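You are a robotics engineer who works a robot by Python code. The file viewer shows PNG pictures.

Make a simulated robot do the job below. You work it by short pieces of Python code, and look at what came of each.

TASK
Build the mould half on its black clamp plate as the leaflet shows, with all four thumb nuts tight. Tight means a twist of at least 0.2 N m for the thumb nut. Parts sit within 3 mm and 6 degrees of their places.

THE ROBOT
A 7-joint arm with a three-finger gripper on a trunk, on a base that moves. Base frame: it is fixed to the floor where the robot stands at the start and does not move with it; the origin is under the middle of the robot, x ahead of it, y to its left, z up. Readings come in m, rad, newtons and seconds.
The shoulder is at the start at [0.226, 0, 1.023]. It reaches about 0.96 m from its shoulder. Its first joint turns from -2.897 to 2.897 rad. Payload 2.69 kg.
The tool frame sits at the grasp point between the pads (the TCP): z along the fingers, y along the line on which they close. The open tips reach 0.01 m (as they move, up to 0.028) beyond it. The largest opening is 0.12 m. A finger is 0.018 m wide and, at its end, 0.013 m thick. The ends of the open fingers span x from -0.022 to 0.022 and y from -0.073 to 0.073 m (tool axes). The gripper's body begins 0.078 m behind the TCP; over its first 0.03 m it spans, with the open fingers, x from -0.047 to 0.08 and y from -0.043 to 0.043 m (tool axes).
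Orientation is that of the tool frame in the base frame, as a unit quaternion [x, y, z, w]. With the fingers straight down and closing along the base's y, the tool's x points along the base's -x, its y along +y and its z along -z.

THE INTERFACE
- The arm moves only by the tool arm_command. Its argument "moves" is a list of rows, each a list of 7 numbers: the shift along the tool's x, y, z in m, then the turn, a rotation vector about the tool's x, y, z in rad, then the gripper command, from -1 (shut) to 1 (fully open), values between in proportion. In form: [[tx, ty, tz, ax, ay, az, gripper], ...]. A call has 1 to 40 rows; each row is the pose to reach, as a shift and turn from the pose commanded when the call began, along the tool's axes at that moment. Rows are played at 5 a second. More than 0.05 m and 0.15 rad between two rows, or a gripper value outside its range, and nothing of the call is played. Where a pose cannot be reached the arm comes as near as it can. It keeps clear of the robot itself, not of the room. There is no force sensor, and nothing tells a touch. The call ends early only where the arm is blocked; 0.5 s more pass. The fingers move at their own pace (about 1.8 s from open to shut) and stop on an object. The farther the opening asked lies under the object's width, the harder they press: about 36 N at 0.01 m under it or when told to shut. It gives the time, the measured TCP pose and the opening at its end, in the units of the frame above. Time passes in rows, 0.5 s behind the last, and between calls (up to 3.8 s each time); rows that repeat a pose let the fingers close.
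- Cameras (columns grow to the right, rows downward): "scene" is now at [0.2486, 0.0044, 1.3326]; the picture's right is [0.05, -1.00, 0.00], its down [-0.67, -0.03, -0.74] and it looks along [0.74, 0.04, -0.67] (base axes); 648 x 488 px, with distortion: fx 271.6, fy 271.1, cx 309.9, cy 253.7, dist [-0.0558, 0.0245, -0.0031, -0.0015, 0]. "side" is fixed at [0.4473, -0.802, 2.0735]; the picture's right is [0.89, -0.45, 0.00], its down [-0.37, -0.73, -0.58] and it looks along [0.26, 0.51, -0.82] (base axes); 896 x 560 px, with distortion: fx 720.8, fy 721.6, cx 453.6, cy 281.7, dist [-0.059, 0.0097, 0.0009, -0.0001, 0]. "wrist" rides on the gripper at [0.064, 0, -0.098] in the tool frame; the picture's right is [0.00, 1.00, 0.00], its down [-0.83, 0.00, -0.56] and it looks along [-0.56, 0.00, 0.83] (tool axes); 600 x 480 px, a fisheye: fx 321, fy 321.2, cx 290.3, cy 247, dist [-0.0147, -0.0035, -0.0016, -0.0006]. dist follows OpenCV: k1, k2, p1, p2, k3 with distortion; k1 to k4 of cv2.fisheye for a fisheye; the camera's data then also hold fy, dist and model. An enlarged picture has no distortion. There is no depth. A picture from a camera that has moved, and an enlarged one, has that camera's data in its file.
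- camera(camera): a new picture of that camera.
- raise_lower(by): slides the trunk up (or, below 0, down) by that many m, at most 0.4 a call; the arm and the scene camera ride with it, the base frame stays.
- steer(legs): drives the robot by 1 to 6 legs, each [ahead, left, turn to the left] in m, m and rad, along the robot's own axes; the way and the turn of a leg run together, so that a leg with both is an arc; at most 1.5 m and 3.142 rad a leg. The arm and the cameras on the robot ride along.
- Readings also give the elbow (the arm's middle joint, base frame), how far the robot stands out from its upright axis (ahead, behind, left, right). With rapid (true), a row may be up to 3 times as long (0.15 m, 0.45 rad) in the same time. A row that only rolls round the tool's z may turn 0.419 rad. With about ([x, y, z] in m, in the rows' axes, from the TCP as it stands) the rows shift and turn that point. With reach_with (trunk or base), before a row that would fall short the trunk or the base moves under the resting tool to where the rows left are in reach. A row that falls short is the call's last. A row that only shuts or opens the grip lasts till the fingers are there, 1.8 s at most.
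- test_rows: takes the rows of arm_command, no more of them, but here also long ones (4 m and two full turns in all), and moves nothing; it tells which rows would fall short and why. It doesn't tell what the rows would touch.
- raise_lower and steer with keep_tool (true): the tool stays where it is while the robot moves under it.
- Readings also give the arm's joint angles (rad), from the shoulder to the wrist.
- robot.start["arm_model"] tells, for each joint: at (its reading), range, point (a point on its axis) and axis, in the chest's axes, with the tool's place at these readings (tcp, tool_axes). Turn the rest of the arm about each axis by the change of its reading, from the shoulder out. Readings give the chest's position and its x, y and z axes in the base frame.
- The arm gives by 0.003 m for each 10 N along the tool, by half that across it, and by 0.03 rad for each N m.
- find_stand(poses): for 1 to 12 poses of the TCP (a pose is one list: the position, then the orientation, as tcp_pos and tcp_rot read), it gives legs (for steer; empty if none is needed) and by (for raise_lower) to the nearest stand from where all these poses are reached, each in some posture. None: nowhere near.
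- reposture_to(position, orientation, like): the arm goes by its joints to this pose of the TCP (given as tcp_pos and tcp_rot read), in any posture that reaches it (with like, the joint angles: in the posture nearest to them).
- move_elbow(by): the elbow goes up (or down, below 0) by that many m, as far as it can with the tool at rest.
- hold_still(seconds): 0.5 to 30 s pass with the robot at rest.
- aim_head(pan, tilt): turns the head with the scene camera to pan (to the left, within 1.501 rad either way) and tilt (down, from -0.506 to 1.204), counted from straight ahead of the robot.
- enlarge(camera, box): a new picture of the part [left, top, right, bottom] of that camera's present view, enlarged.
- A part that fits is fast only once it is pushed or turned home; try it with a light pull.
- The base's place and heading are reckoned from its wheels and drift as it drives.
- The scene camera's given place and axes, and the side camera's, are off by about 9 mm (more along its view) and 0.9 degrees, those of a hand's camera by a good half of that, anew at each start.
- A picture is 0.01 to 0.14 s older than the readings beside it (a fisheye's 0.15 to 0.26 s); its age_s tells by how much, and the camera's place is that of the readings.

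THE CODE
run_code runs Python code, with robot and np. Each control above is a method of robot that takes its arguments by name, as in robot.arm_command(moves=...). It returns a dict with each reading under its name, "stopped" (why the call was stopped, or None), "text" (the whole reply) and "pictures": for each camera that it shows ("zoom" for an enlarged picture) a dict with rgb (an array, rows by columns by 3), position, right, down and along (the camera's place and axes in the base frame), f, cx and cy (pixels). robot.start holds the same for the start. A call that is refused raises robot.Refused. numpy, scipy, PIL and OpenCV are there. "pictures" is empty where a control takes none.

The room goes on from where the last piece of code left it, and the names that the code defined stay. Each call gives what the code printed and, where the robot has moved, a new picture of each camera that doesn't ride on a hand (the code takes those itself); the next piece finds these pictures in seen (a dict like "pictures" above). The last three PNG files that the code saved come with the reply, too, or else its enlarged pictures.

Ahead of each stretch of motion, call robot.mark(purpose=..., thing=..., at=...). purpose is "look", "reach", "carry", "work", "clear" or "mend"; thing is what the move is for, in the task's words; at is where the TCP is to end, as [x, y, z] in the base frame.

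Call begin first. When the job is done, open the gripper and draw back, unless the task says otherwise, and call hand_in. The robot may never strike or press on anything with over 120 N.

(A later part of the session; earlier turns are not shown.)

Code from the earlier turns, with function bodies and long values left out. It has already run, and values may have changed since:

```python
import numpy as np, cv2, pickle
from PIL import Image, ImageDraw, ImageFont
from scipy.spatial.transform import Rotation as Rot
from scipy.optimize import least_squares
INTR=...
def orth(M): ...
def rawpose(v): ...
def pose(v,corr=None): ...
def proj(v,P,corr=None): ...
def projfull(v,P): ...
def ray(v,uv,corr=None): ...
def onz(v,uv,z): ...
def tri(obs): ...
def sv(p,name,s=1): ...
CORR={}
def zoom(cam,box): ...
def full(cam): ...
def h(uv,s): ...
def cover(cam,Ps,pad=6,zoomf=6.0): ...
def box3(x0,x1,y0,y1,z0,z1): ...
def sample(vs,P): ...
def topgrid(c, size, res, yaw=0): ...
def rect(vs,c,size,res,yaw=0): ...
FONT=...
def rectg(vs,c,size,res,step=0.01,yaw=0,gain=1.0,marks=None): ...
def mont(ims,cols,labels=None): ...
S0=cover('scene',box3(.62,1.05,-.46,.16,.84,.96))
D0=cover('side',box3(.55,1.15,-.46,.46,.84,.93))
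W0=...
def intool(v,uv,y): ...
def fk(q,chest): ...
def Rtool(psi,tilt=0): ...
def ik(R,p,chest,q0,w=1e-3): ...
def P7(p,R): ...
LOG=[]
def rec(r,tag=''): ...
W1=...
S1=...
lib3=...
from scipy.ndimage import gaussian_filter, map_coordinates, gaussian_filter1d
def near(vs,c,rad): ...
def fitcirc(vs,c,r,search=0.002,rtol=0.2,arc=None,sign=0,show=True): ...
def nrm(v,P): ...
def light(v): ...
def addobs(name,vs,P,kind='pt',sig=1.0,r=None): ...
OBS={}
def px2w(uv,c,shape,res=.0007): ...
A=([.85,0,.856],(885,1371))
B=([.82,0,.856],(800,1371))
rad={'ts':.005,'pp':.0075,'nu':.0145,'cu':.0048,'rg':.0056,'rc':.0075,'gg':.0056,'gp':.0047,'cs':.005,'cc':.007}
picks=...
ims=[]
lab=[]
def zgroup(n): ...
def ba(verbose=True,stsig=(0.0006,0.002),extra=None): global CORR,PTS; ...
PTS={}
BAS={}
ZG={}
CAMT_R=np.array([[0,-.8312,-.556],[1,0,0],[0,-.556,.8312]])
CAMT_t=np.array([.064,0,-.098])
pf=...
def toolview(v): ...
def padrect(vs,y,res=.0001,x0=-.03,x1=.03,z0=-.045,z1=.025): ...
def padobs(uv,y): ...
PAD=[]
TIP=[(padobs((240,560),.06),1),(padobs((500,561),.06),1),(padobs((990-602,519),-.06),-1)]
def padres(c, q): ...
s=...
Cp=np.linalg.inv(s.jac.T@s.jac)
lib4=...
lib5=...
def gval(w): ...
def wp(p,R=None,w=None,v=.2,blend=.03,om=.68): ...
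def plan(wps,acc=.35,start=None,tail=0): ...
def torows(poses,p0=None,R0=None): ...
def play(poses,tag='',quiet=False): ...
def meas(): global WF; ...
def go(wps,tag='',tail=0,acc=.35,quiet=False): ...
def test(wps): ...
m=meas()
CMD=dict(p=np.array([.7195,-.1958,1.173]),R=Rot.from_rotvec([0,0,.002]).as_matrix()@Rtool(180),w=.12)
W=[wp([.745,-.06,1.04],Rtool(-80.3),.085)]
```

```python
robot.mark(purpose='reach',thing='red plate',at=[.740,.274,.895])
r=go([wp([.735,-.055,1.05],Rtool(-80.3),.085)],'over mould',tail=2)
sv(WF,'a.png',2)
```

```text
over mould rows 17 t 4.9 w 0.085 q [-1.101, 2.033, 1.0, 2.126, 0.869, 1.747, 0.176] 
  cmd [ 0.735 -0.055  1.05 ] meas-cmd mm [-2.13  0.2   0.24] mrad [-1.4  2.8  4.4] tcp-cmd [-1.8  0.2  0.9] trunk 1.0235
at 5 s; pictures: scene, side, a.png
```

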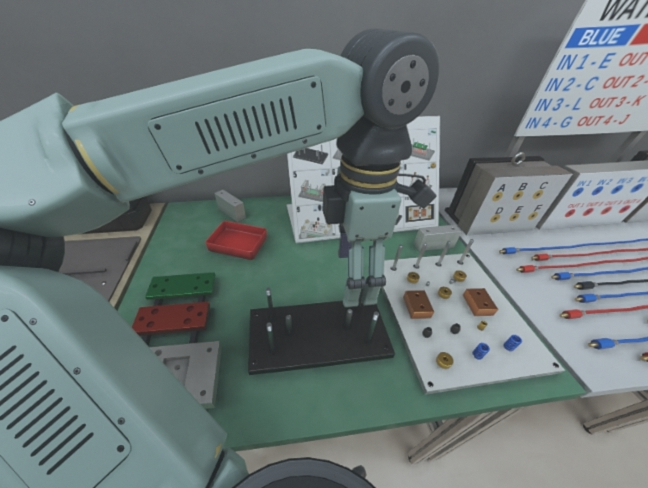

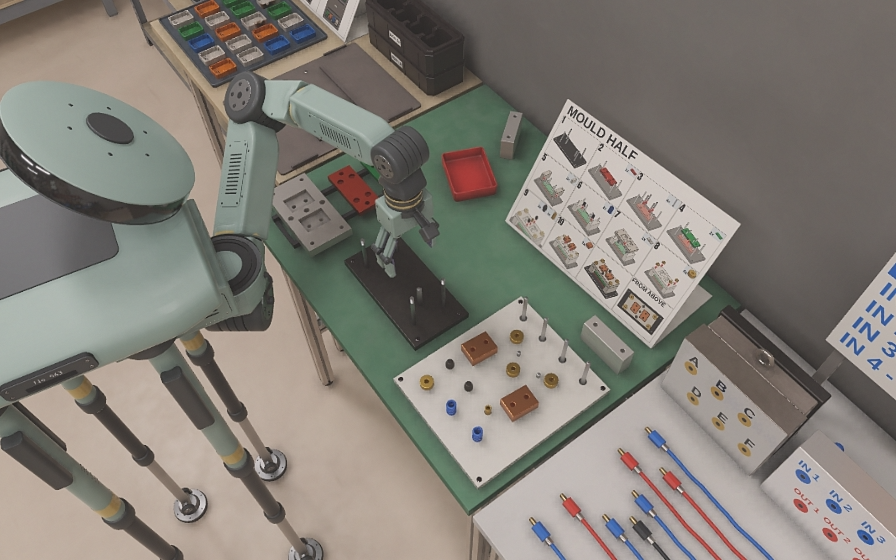

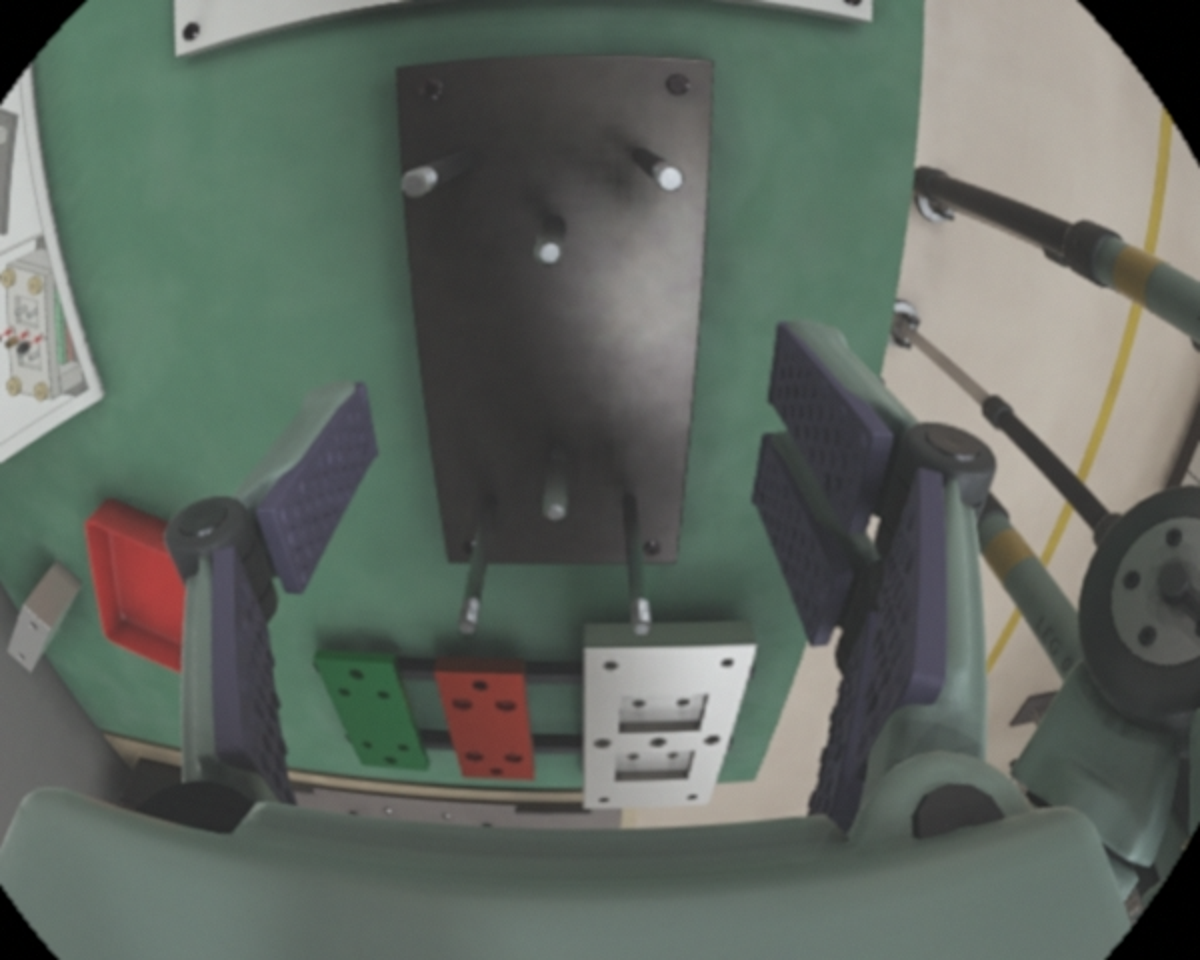

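```python
W2=cover('wrist',box3(.67,.82,-.14,.14,.87,.87),zoomf=4)+cover('wrist',box3(.69,.80,-.1,.1,.96,.96),zoomf=4)+cover('wrist',box3(.56,.86,.16,.36,.885,.885))+[zoom('wrist',b) for b in ([70,0,130,50],[400,0,450,40],[0,275,50,340])]
S2=cover('scene',np.vstack([box3(.63,1.0,-.45,.36,.87,.96)]))+[zoom('scene',[180,165,288,246])]
D2=cover('side',box3(.55,.7,.15,.4,.88,.9))
print(len(W2),len(S2),len(D2))
def refit(vs,names,search=.004,rt=.15):
    ims=[]
    for n in names:
        rr=np.median([o['r']*abs(PTS[n][2]-pose(o['v'])[1][2]) for o in OBS.values() if o['name']==n and o['r']])
        C,r_,e,I=fitcirc(vs,PTS[n],rr,search,rt); addobs(n,vs,C,r=r_); ims.append((I.resize((110,110)),n))
    return ims
allp=sorted(PTS)
ims=refit(W2,[n for n in allp if n[:2] in('rg','rc','gg','gp','cs','cc')]+['tsFL'],.005)+refit(S2,[n for n in allp if n not in('csFL','csNL','ccN','ccM')],.002)+refit(D2,[n for n in allp if n[:2] in('cs','cc')],.002)
sv(mont([i[0] for i in ims],13,[i[1] for i in ims]),'a.png')
sv(mont([rectg(W2,[.742,0,.96],(.13,.24),.0002,.01),rectg(S2,[.742,0,.96],(.13,.24),.0002,.01)],1),'b.png')
```

```text
23 19 2
at 5 s; pictures: a.png, b.png
```

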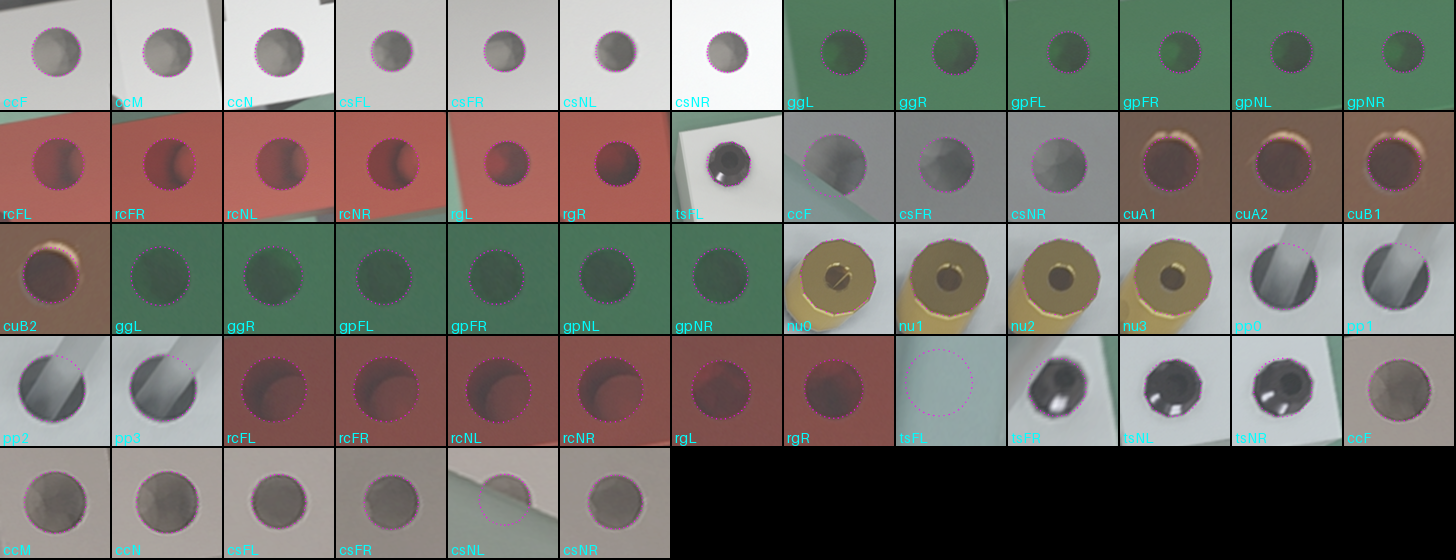

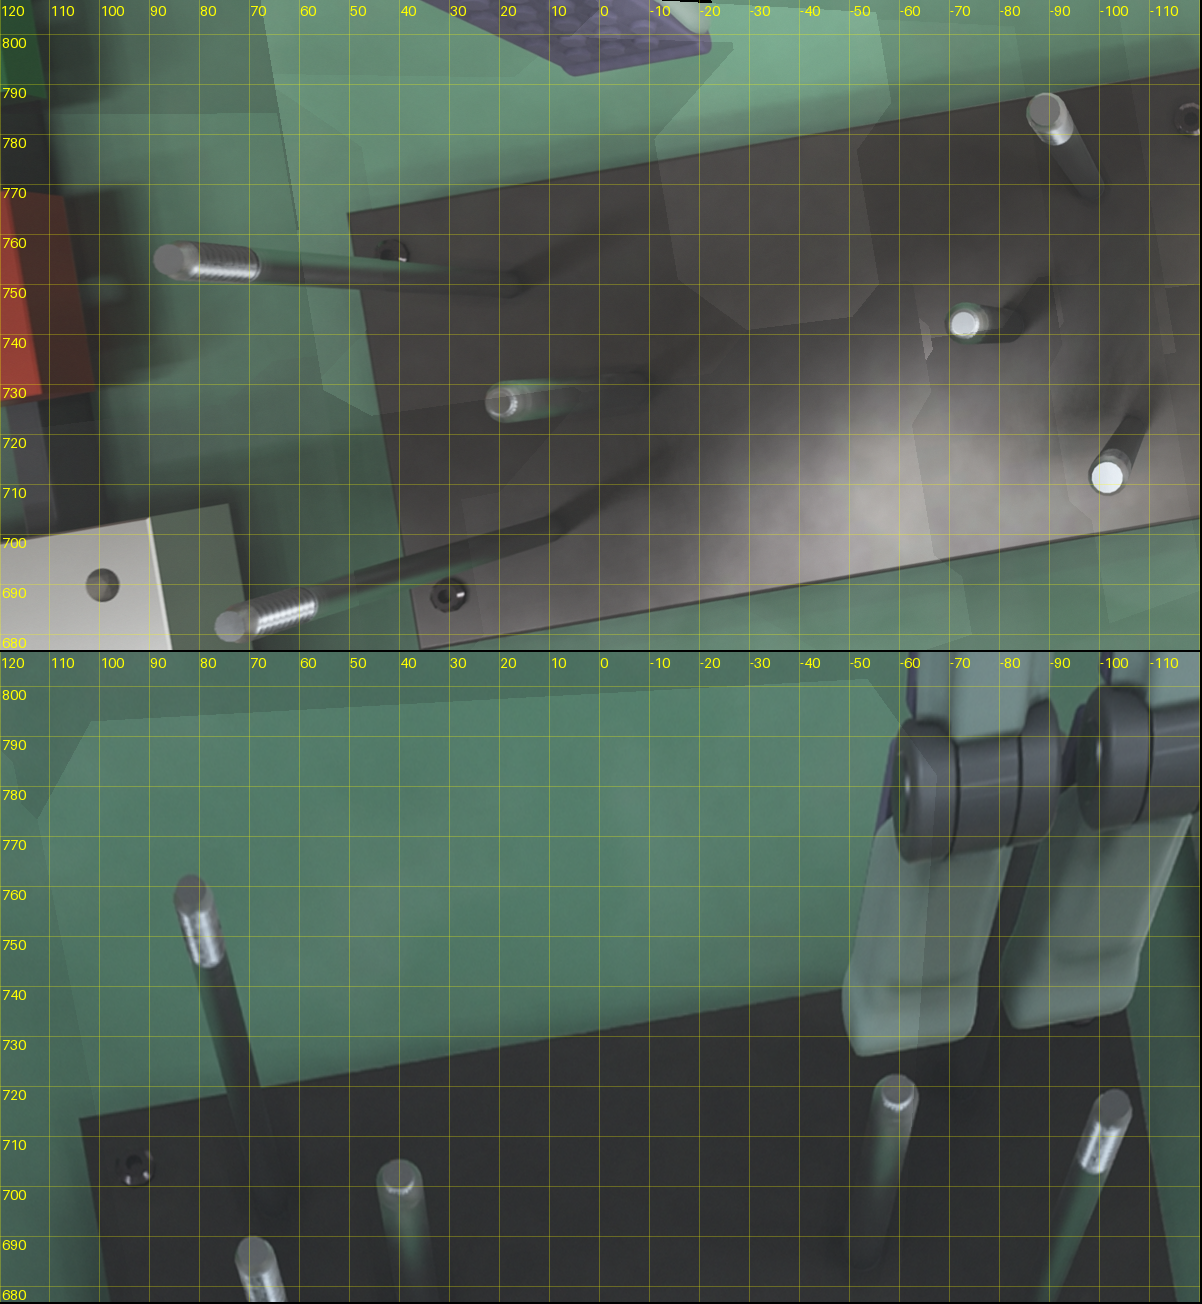

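```python
for k in [('tsFL',('scene',2),'pt'),('csNL',('side',0),'pt'),('ccF',('scene',2),'pt')]: OBS.pop(k)
init={'stFL':((.755,.0853),(.7587,.0817)),'stNL':((.6817,.0738),(.6866,.0692)),'stFR':((.785,-.0892),None),'stNR':((.7116,-.1015),(.716,-.103)),'guL':((.7264,.0196),(.7023,.040)),'guR':((.742,-.073),(.7195,-.0597))}
for n,(a,b) in init.items():
    if b: PTS[n]=tri([(W2[0],proj(W2[0],[*a,.96])),(S2[0],proj(S2[0],[*b,.96]))])[0]
PTS['stFR']=onz(W2[0],proj(W2[0],[.785,-.0892,.96]),PTS['stNR'][2])
ims=[]
for n,(a,b) in init.items():
    for vs,q in ((W2,a),(S2,b)):
        if q is None: continue
        c=onz(vs[0],proj(vs[0],[*q,.96]),PTS[n][2]); C,r_,e,I=fitcirc(vs,c,.0031 if n[0]=='s' else .0032,.0005,.1); addobs(n,vs,C,r=r_,sig=1.5); ims.append((I,n+' %.1f'%(r_*2000)))
ba()
for key,vs in (('D0',D0),('S0',S0),('W1',W1)):
    for n in init:
        C,r_,e,I=fitcirc(vs,PTS[n],.0031 if n[0]=='s' else .0032,.0007,.08); addobs(n,vs,C,r=r_,sig=2); ims.append((I,key+n+' %.1f'%(r_*2000)))
sv(mont([i[0] for i in ims],6,[i[1] for i in ims]),'a.png')
ba()
for n in list(init)+['rgL','rgR']: print(n,PTS[n])
```

```text
cost 47.92918022787479 621 148
wrist [ 3.75  1.66  1.8  -8.91 -6.96  4.51] +- [0.34 0.41 0.87 1.42 1.81 1.8 ]
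scene [ 4.34 -2.38  9.27  1.25 16.19 -5.  ] +- [1.17 1.04 1.44 1.53 2.3  2.16]
side [ 1.71 -2.37 -2.04 -0.84 -4.42  1.06] +- [2.45 1.65 5.01 1.06 1.75 2.16]
odo [ 0.5  -1.26  1.07] +- [1.3  1.28 1.79]
('scene', 0) [-0.12 -0.02  0.09  0.3  -0.22  0.24]
('scene', 1) [ 0.5  -0.08  0.04 -0.63  0.72 -0.29]
('scene', 2) [ 0.05  0.01 -0.13 -0.55 -0.01 -0.41]
('wrist', 0) [ 0.12 -0.01  0.09  0.24 -1.56 -0.29]
('wrist', 1) [-14.01   1.    -1.49  -1.57   0.62  -1.5 ]
('wrist', 2) [-0.13  0.03 -0.07  0.28 -1.15  0.26]
{'cav': 0.8943, 'cu': 0.8953, 'green': 0.8821, 'gu': 0.9287, 'nu': 0.8875, 'pp': 0.8725, 'red': 0.8861, 'st': 0.9662, 'ts': 0.873}
rms mm 0.09934709942409838
[('guR', ('scene', 2), 'pt', np.float64(0.53)), ('nu0', ('wrist', 1), 'pt', np.float64(0.24)), ('nu3', ('scene', 1), 'pt', np.float64(0.34)), ('nu2', ('scene', 1), 'pt', np.float64(0.32)), ('nu0', ('wrist', 0), 'pt', np.float64(0.25)), ('tsFR', ('scene', 1), 'pt', np.float64(0.34))]
cost 52.85620351835684 675 148
wrist [ 3.76  1.67  1.86 -8.81 -7.09  4.55] +- [0.34 0.41 0.86 1.4  1.8  1.8 ]
scene [ 4.32 -2.35  9.45  1.27 16.24 -5.01] +- [1.15 1.02 1.43 1.51 2.29 2.15]
side [ 2.14 -2.48 -1.98 -0.9  -4.64  1.16] +- [2.29 1.53 5.   1.   1.69 2.15]
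odo [ 0.59 -1.25  1.12] +- [1.28 1.22 1.77]
('scene', 0) [-0.14  0.01  0.03  0.17 -0.21  0.23]
('scene', 1) [ 0.54 -0.1   0.11 -0.54  0.78 -0.26]
('scene', 2) [ 0.07 -0.01 -0.09 -0.44 -0.04 -0.4 ]
('wrist', 0) [ 0.14 -0.04  0.09  0.36 -1.55 -0.26]
('wrist', 1) [-13.9    0.91  -1.56  -1.3    0.52  -1.34]
('wrist', 2) [-0.16  0.06 -0.07  0.32 -1.3   0.16]
{'cav': 0.8942, 'cu': 0.8952, 'green': 0.8821, 'gu': 0.9288, 'nu': 0.8874, 'pp': 0.8724, 'red': 0.8861, 'st': 0.9663, 'ts': 0.8729}
rms mm 0.10921021481613398
[('guR', ('scene', 2), 'pt', np.float64(0.47)), ('guR', ('wrist', 2), 'pt', np.float64(0.3)), ('nu0', ('wrist', 1), 'pt', np.float64(0.26)), ('nu3', ('scene', 1), 'pt', np.float64(0.34)), ('nu2', ('scene', 1), 'pt', np.float64(0.32)), ('nu0', ('wrist', 0), 'pt', np.float64(0.25))]
stFL [0.7548 0.0795 0.9663]
stNL [0.6839 0.0676 0.9663]
stFR [ 0.7835 -0.0897  0.9663]
stNR [ 0.7126 -0.1017  0.9663]
guL [0.7245 0.0429 0.9288]
guR [ 0.7426 -0.0654  0.9288]
rgL [0.7321 0.3279 0.8861]
rgR [0.7504 0.2196 0.8861]
at 5 s; pictures: a.png
```

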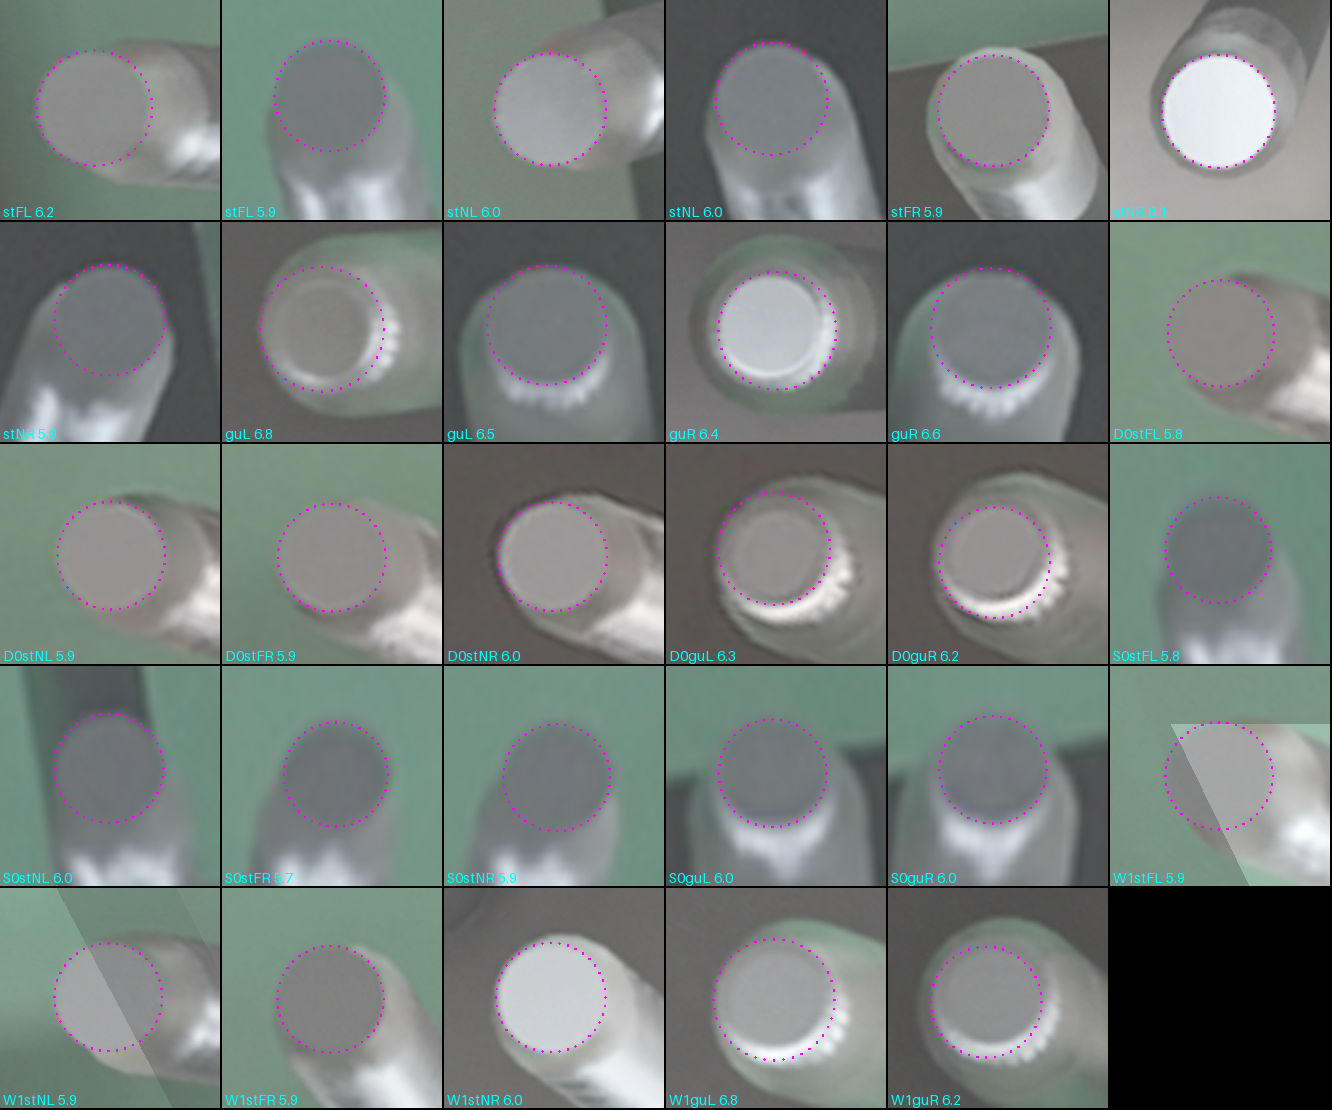

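```python
lib6=r'''
def uvec(deg): return np.array([np.cos(np.radians(deg)),np.sin(np.radians(deg)),0.])
EZ=np.array([0,0,1.])
def rectv(vs,c,size,res,az=None,step=.005,gain=1.3,gam=.8):
    """upright plane through c; az = azimuth of the picture's right; default faces the camera"""
    v=vs if isinstance(vs,dict) else vs[0]; c=np.array(c,float)
    if az is None:
        d=c-pose(v)[1]; az=np.degrees(np.arctan2(d[1],d[0]))-90
    nu=int(size[0]/res); nv=int(size[1]/res); a=(np.arange(nu)-(nu-1)/2)*res; b=-(np.arange(nv)-(nv-1)/2)*res
    im=sample(vs,c+a[None,:,None]*uvec(az)+b[:,None,None]*EZ)
    I=Image.fromarray(np.clip(255*(im/255.*gain)**gam,0,255).astype(np.uint8)); d=ImageDraw.Draw(I,'RGBA')
    if step:
        for z in np.arange(np.ceil((c[2]-size[1]/2)/step),np.floor((c[2]+size[1]/2)/step)+1)*step:
            y=(nv-1)/2-(z-c[2])/res; d.line([(0,y),(nu,y)],fill=(255,255,0,60)); d.text((1,y-7),'%.0f'%(z*1000),fill=(255,255,0,255),font=FONT)
        for k in range(-40,41):
            x=(nu-1)/2+k*step/res; d.line([(x,0),(x,nv)],fill=(255,255,0,130 if k==0 else 45))
            if k%2==0: d.text((x,1),'%.0f'%(k*step*1000),fill=(255,255,0,255),font=FONT)
    return I
'''
exec(lib6)
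def frame():
    global MC,MY,EU,EV
    MC=np.mean([PTS[n] for n in('stFL','stNL','stFR','stNR')],0); MC[2]=0
    d=PTS['stFL']+PTS['stNL']-PTS['stFR']-PTS['stNR']; MY=np.degrees(np.arctan2(d[1],d[0]))-90; EU=uvec(MY); EV=uvec(MY+90)
frame(); print(MC,MY)
def M(u,v,z): return MC+u*EU+v*EV+z*EZ
RC=(PTS['rgL']+PTS['rgR'])/2; GC=(PTS['ggL']+PTS['ggR'])/2; CC=PTS['ccM']
for a,b in (('rgL','rgR'),('ggL','ggR'),('csFL','csFR'),('csNL','csNR')):
    d=PTS[a]-PTS[b]; print(a,np.degrees(np.arctan2(d[1],d[0]))-90,np.linalg.norm(d))
print(RC,GC,CC)
ims=[rectv(W2,RC-.0675*EV-[0,0,.012],(.08,.05),.00013,MY),rectv(W2,GC-.0675*EV-[0,0,.008],(.08,.05),.00013,MY),rectv(W2,CC-.101*EV-[0,0,.016]+.02*EU,(.08,.05),.00013,MY),rectv(S2,M(-.065,.09,.868),(.08,.05),.00013,MY-90,gain=2)]
sv(mont(ims,2),'a.png')
sv(mont([rectg(S2,[*RC],(.07,.16),.00015,.005,np.radians(MY),1.5),rectg(W2,[*CC],(.11,.16),.00015,.005,np.radians(MY),1)],1),'b.png')
sv(mont([rectg(W2,M(0,0,.8725),(.15,.28),.00025,.01,np.radians(MY),2),rectg(S2,M(0,0,.8725),(.15,.28),.00025,.01,np.radians(MY),2.5)],1),'c.png')
```

```text
[ 0.7337 -0.0111  0.    ] 9.624369416629094
rgL 9.597024102905522 0.10978317168612989
ggL 9.644811087323959 0.10980482185804238
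csFL 9.65269119807347 0.17158209428791724
csNL 9.627722991883005 0.1716049937537206
[0.7412 0.2737 0.8861] [0.8269 0.2883 0.8821] [0.623  0.2536 0.8942]
at 5 s; pictures: a.png, b.png, c.png
```

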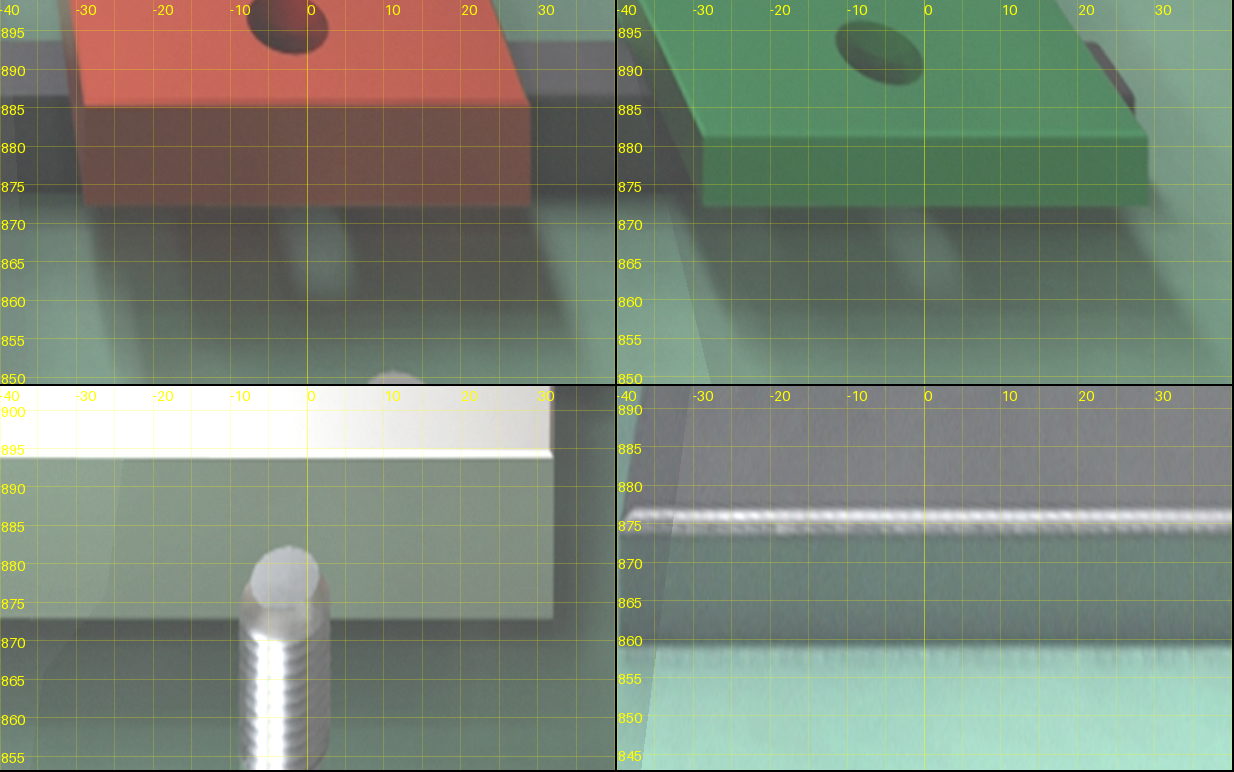

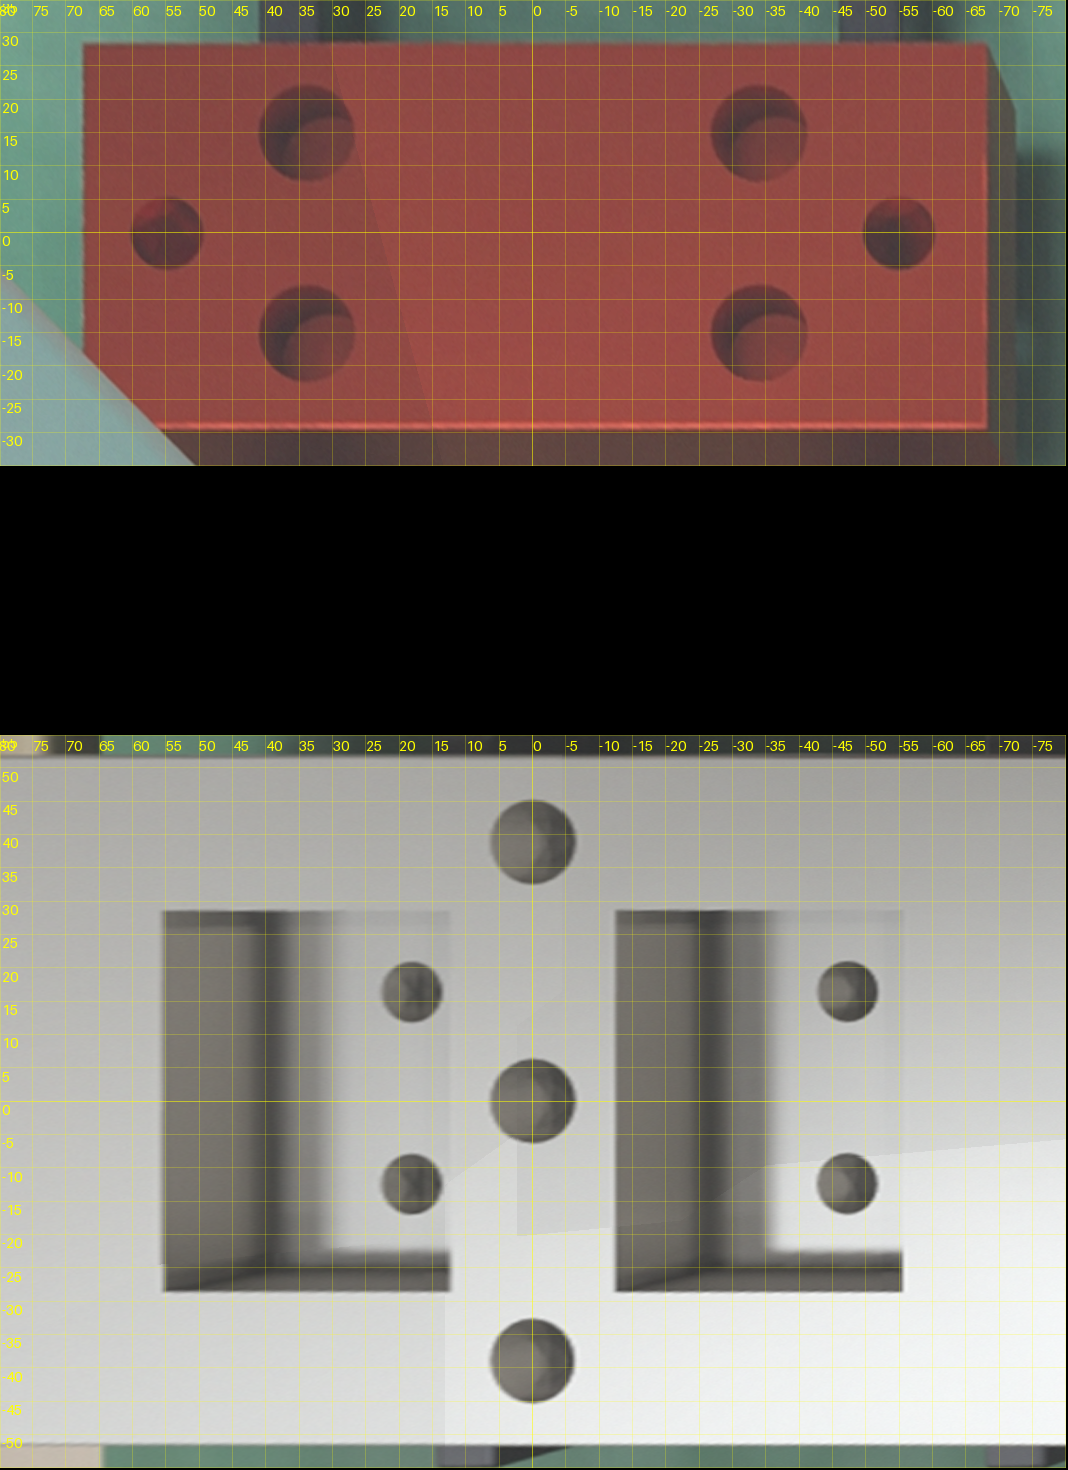

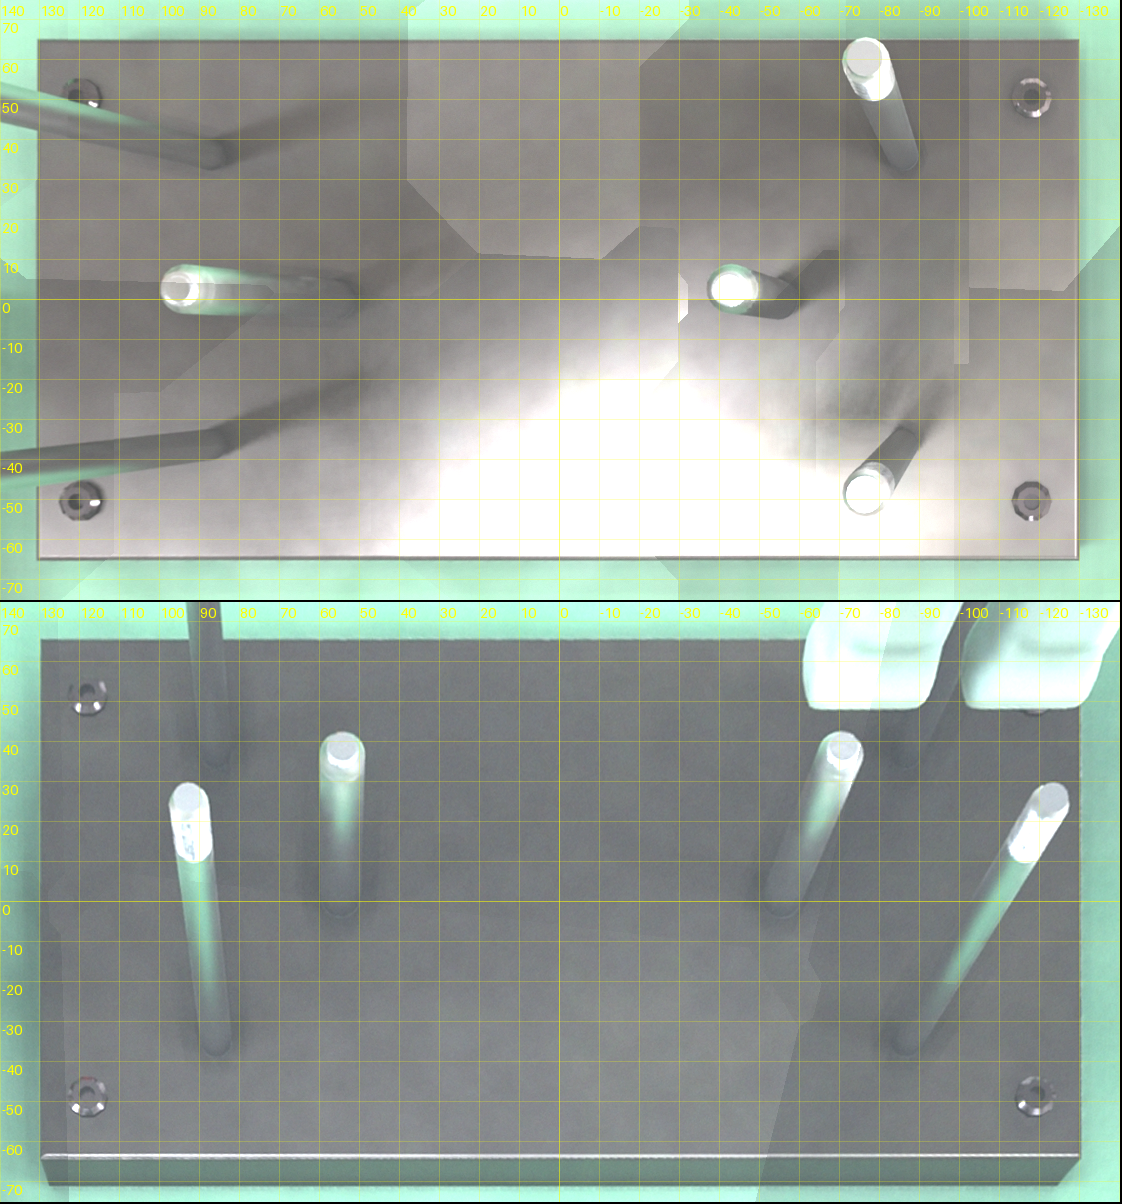

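```python
pf2=[zoom('wrist',b) for b in ([365,150,445,240],[365,210,445,300],[125,180,205,270])]
sv(mont([padrect(pf2,.0425,z0=-.03,z1=.035),padrect(pf2,-.0425,z0=-.03,z1=.035),padrect(pf,.06,z0=-.04),padrect(pf,-.06,z0=-.04)],2),'a.png')
```

```text
at 5 s; pictures: a.png
```

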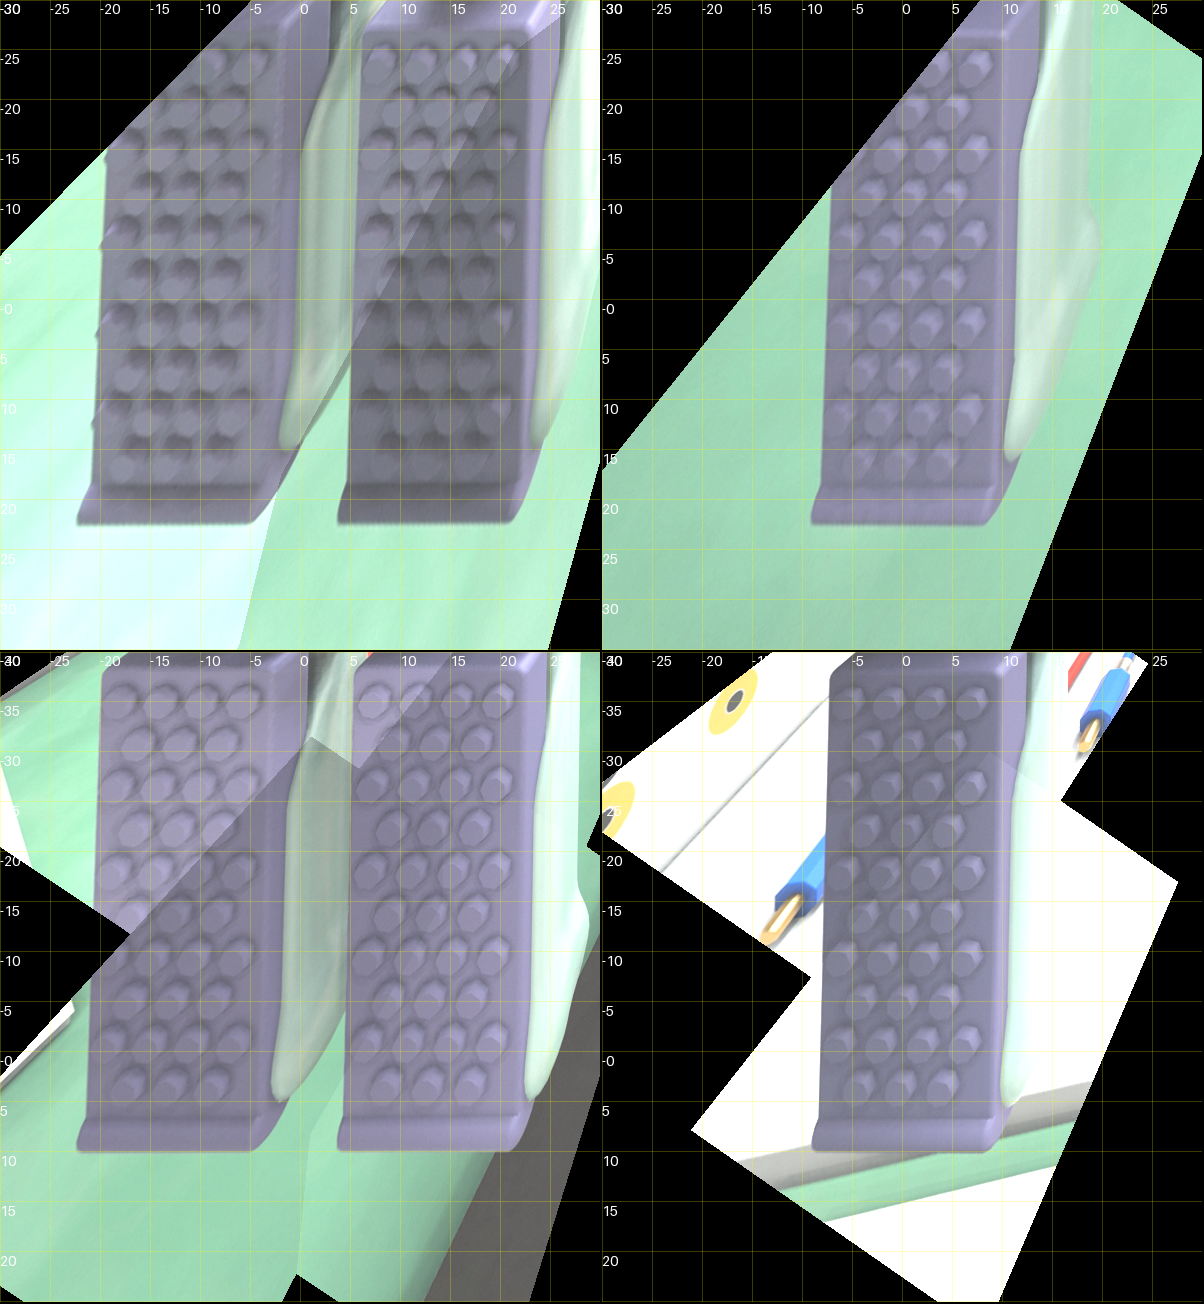

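```python
def tipz(w): return -.032+np.sqrt(.06**2-(w/2-.0172)**2)
def anchor():
    m=LOG[-1]['meas']; CMD['p']=m[0].copy(); CMD['R']=m[1].copy()
anchor()
RP=Rtool(MY-90)
g=np.array([RC[0],RC[1],.8745+tipz(.058)]); print(g)
robot.mark(purpose='reach',thing='red plate',at=list(map(float,g)))
r=go([wp([g[0],g[1]-.06,1.02],RP,.074,blend=.08),wp(g+[0,0,.06],blend=.03),wp(g,v=.08)],'at red',tail=1)
sv(WF,'a.png',2)
```

```text
[0.7412 0.2737 0.9013]
at red rows 17 t 8.4 w 0.074 q [-1.744, 1.737, 1.363, 2.037, 1.326, 1.681, 1.08] 
  cmd [0.7412 0.2737 0.9013] meas-cmd mm [ 0.61 -0.21 -0.87] mrad [-1.2  3.6  5.1] tcp-cmd [ 1.7  1.  -0.3] trunk 1.024
at 8 s; pictures: scene, side, a.png
```

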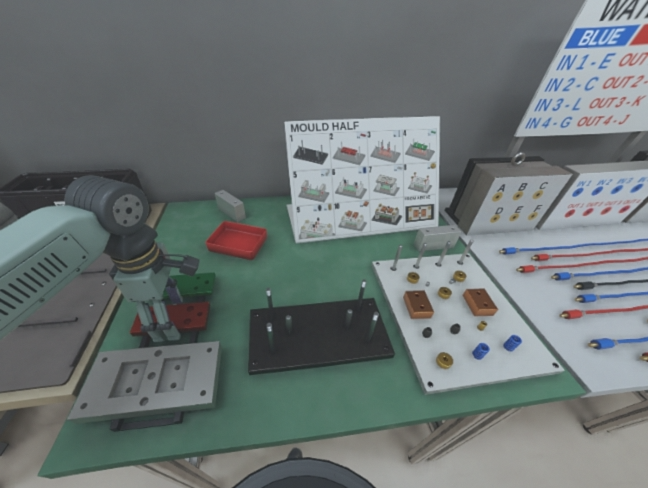

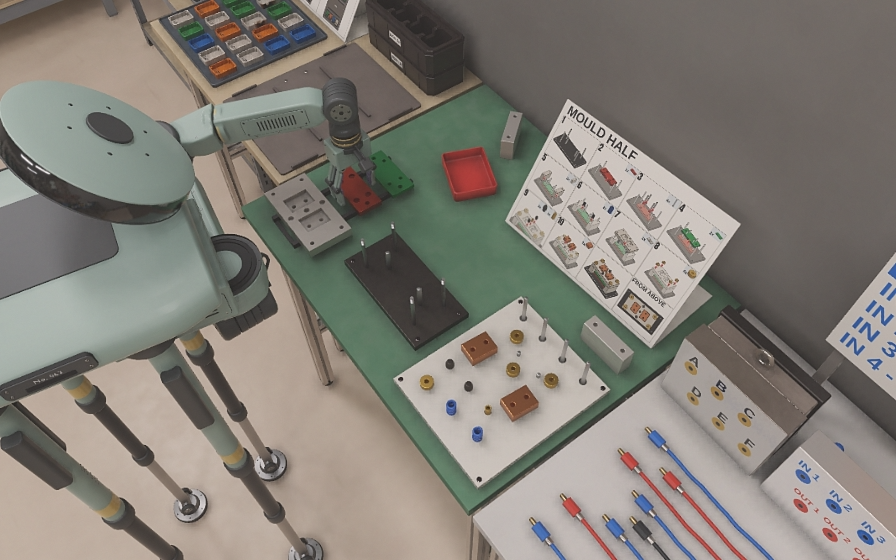

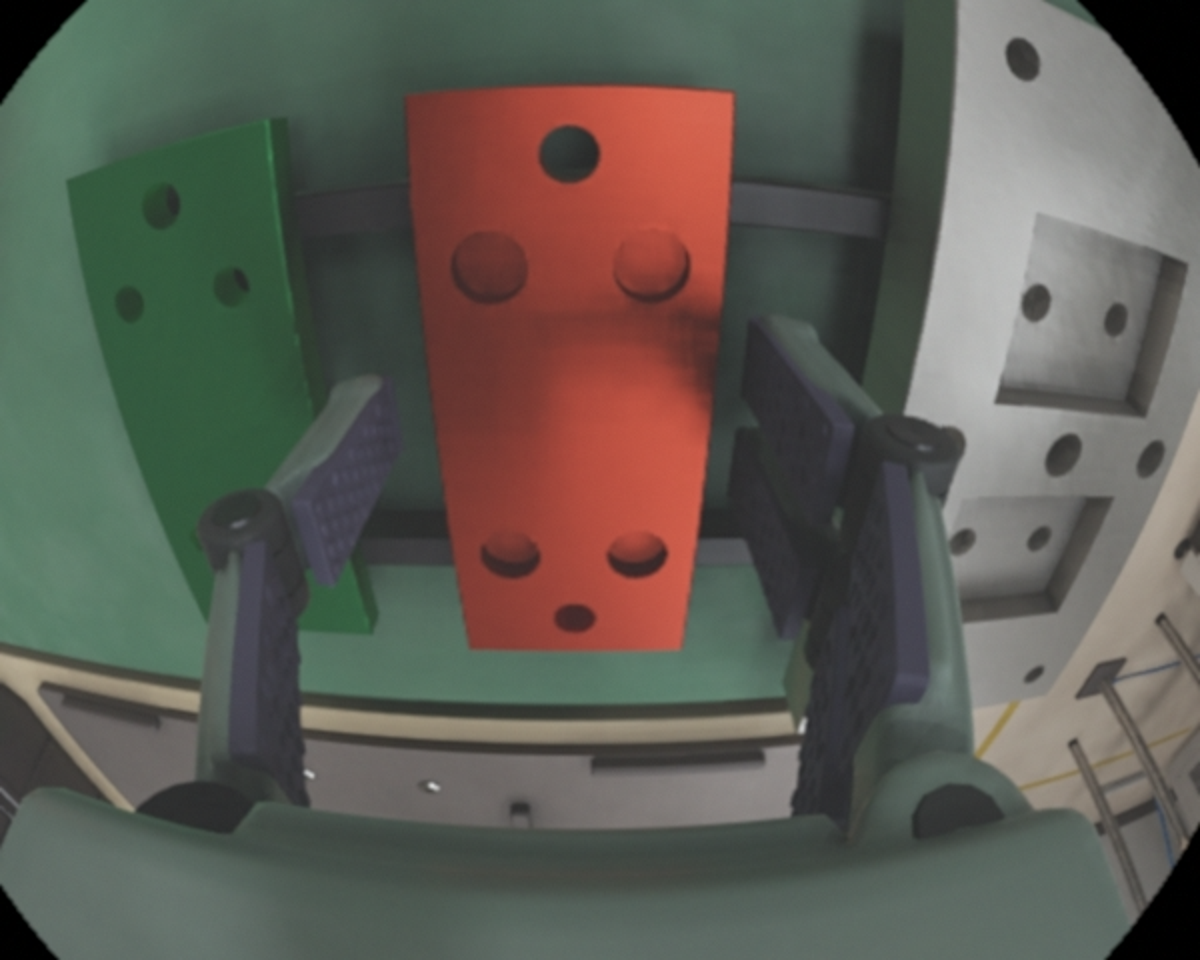

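```python
def shot(cam,P,rad,zmax=6):
    f=WF if cam=='wrist' else full(cam); P=np.atleast_2d(np.array(P,float))
    Q=np.vstack([P+rad*np.array(d) for d in ([1,0,0],[-1,0,0],[0,1,0],[0,-1,0],[0,0,.7],[0,0,-.7])])
    uv=projfull(f,Q); lo=uv.min(0); hi=uv.max(0); c=(lo+hi)/2; I=INTR[cam]
    mn=np.array([I['W'],I['H'] if cam!='wrist' else 600])/zmax*(.75 if cam=='wrist' else 1); hs=np.maximum(hi-lo,mn)/2
    return zoom(cam,[c[0]-hs[0],c[1]-hs[1],c[0]+hs[0],c[1]+hs[1]])
def refit2(cam,names,search=.002,rt=.1,sig=1):
    ims=[]
    for n in names:
        rr=np.median([o['r']*abs(PTS[n][2]-pose(o['v'])[1][2]) for o in OBS.values() if o['name']==n and o['r']])
        v=shot(cam,PTS[n],rr+.005); C,r_,e,I=fitcirc(v,PTS[n],rr,search,rt); addobs(n,v,C,r=r_,sig=sig); ims.append((I,n+' %.1f %.1f'%tuple((C-PTS[n])[:2]*1000)))
    return ims
def showfits(ims,cols=6,name='a.png'): sv(mont([i[0].resize((170,170)) for i in ims],cols,[i[1] for i in ims]),name)
ims=refit2('wrist',['rgL','rgR','rcFL','rcFR','rcNL','rcNR','ggR','gpNR','gpFR','csFR','ccF','ccM'])
showfits(ims); ba(3); frame(); print(MC,MY,PTS['rgL'],PTS['rgR'])
```

```text
cost 183.5633879278187 717 154
wrist [ 3.5   1.63  1.98 -9.3  -4.99  4.22] +- [0.32 0.4  0.86 1.29 1.52 1.5 ]
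scene [ 4.3  -0.92  8.6   1.85 15.03 -7.02] +- [0.82 0.9  1.   1.51 1.92 1.81]
side [ 3.78 -3.14 -7.52 -2.07 -5.5  -1.34] +- [1.92 1.46 2.57 0.94 1.26 1.53]
odo [-0.58 -2.32  1.66] +- [0.89 1.09 1.67]
('wrist', 1) [-14.24   0.47  -1.83  -3.61   0.41  -0.13]
('wrist', 2) [-0.32 -0.15 -0.85 -0.77 -3.44  1.53]
('wrist', 3) [ 0.25  0.33  1.05  1.1   4.91 -1.44]
{'cav': 0.8916, 'cu': 0.8931, 'green': 0.8799, 'gu': 0.9267, 'nu': 0.8852, 'pp': 0.8702, 'red': 0.8839, 'st': 0.9643, 'ts': 0.8707}
rms mm 0.17014367033029362
[('ccM', ('wrist', 3), 'pt', np.float64(1.01)), ('ggR', ('wrist', 3), 'pt', np.float64(0.81)), ('gpNR', ('wrist', 3), 'pt', np.float64(0.48)), ('rcFL', ('wrist', 3), 'pt', np.float64(0.32)), ('csFR', ('wrist', 3), 'pt', np.float64(0.26)), ('rcNL', ('wrist', 3), 'pt', np.float64(0.21))]
[ 0.7336 -0.0109  0.    ] 9.7944137192693 [0.7309 0.3293 0.8839] [0.7495 0.2207 0.8839]
at 8 s; pictures: a.png
```

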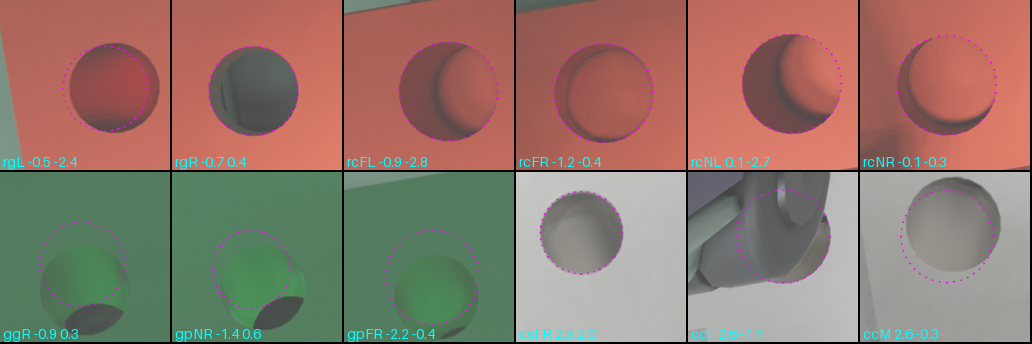

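```python
OBS.pop(('ccF',('wrist',3),'pt'))
for n in ['rgL','ggR','gpNR','gpFR','ccM']: OBS.pop((n,('wrist',3),'pt'))
ba(False)
ims=refit2('wrist',['rgL','rgR','rcFL','rcFR','rcNL','rcNR','ggR','gpNR','gpFR','csFR','ccM'],.002)
showfits(ims); ba(3); frame(); print(MC,MY,PTS['rgL'],PTS['rgR'])
for a,b in (('rgL','rgR'),('stFL','stFR'),('stNL','stFL'),('rcFL','rcFR'),('rcFL','rcNL'),('tsNL','tsNR'),('tsNL','tsFL'),('pp0','pp3')): print(a,b,np.linalg.norm(PTS[a]-PTS[b]))
```

```text
cost 74.17247088912028 714 154
wrist [ 3.65  1.75  2.02 -7.94 -6.93  4.05] +- [0.32 0.4  0.86 1.27 1.49 1.49]
scene [ 4.02 -0.85  8.51  1.13 15.67 -6.21] +- [0.82 0.9  1.   1.51 1.91 1.81]
side [ 3.63 -2.02 -8.3  -1.79 -5.35  0.08] +- [1.91 1.45 2.57 0.93 1.25 1.52]
odo [-0.91 -2.03  1.24] +- [0.89 1.09 1.67]
('wrist', 1) [-14.46   0.14  -2.2   -1.85  -0.07  -0.53]
('wrist', 2) [-0.2  -0.41 -1.37  0.09 -0.73  0.94]
('wrist', 3) [ 0.15  0.65  1.68 -0.23 -0.35 -1.15]
{'cav': 0.8909, 'cu': 0.8922, 'green': 0.8787, 'gu': 0.9258, 'nu': 0.8843, 'pp': 0.8692, 'red': 0.8828, 'st': 0.9636, 'ts': 0.8698}
rms mm 0.11129489185987514
[('guR', ('scene', 2), 'pt', np.float64(0.48)), ('nu0', ('wrist', 1), 'pt', np.float64(0.26)), ('nu0', ('wrist', 0), 'pt', np.float64(0.27)), ('guR', ('wrist', 2), 'pt', np.float64(0.28)), ('nu2', ('scene', 1), 'pt', np.float64(0.33)), ('nu3', ('scene', 1), 'pt', np.float64(0.34))]
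[ 0.7335 -0.0109  0.    ] 9.708682210710634 [0.7314 0.3299 0.8828] [0.75   0.2211 0.8828]
rgL rgR 0.11041216741193102
stFL stFR 0.17263967750811607
stNL stFL 0.07225601330600583
rcFL rcFR 0.06825567301806713
rcFL rcNL 0.030120746237765433
tsNL tsNR 0.24107012856865126
tsNL tsFL 0.29119234240936387
pp0 pp3 0.17476979744526625
at 8 s; pictures: a.png
```

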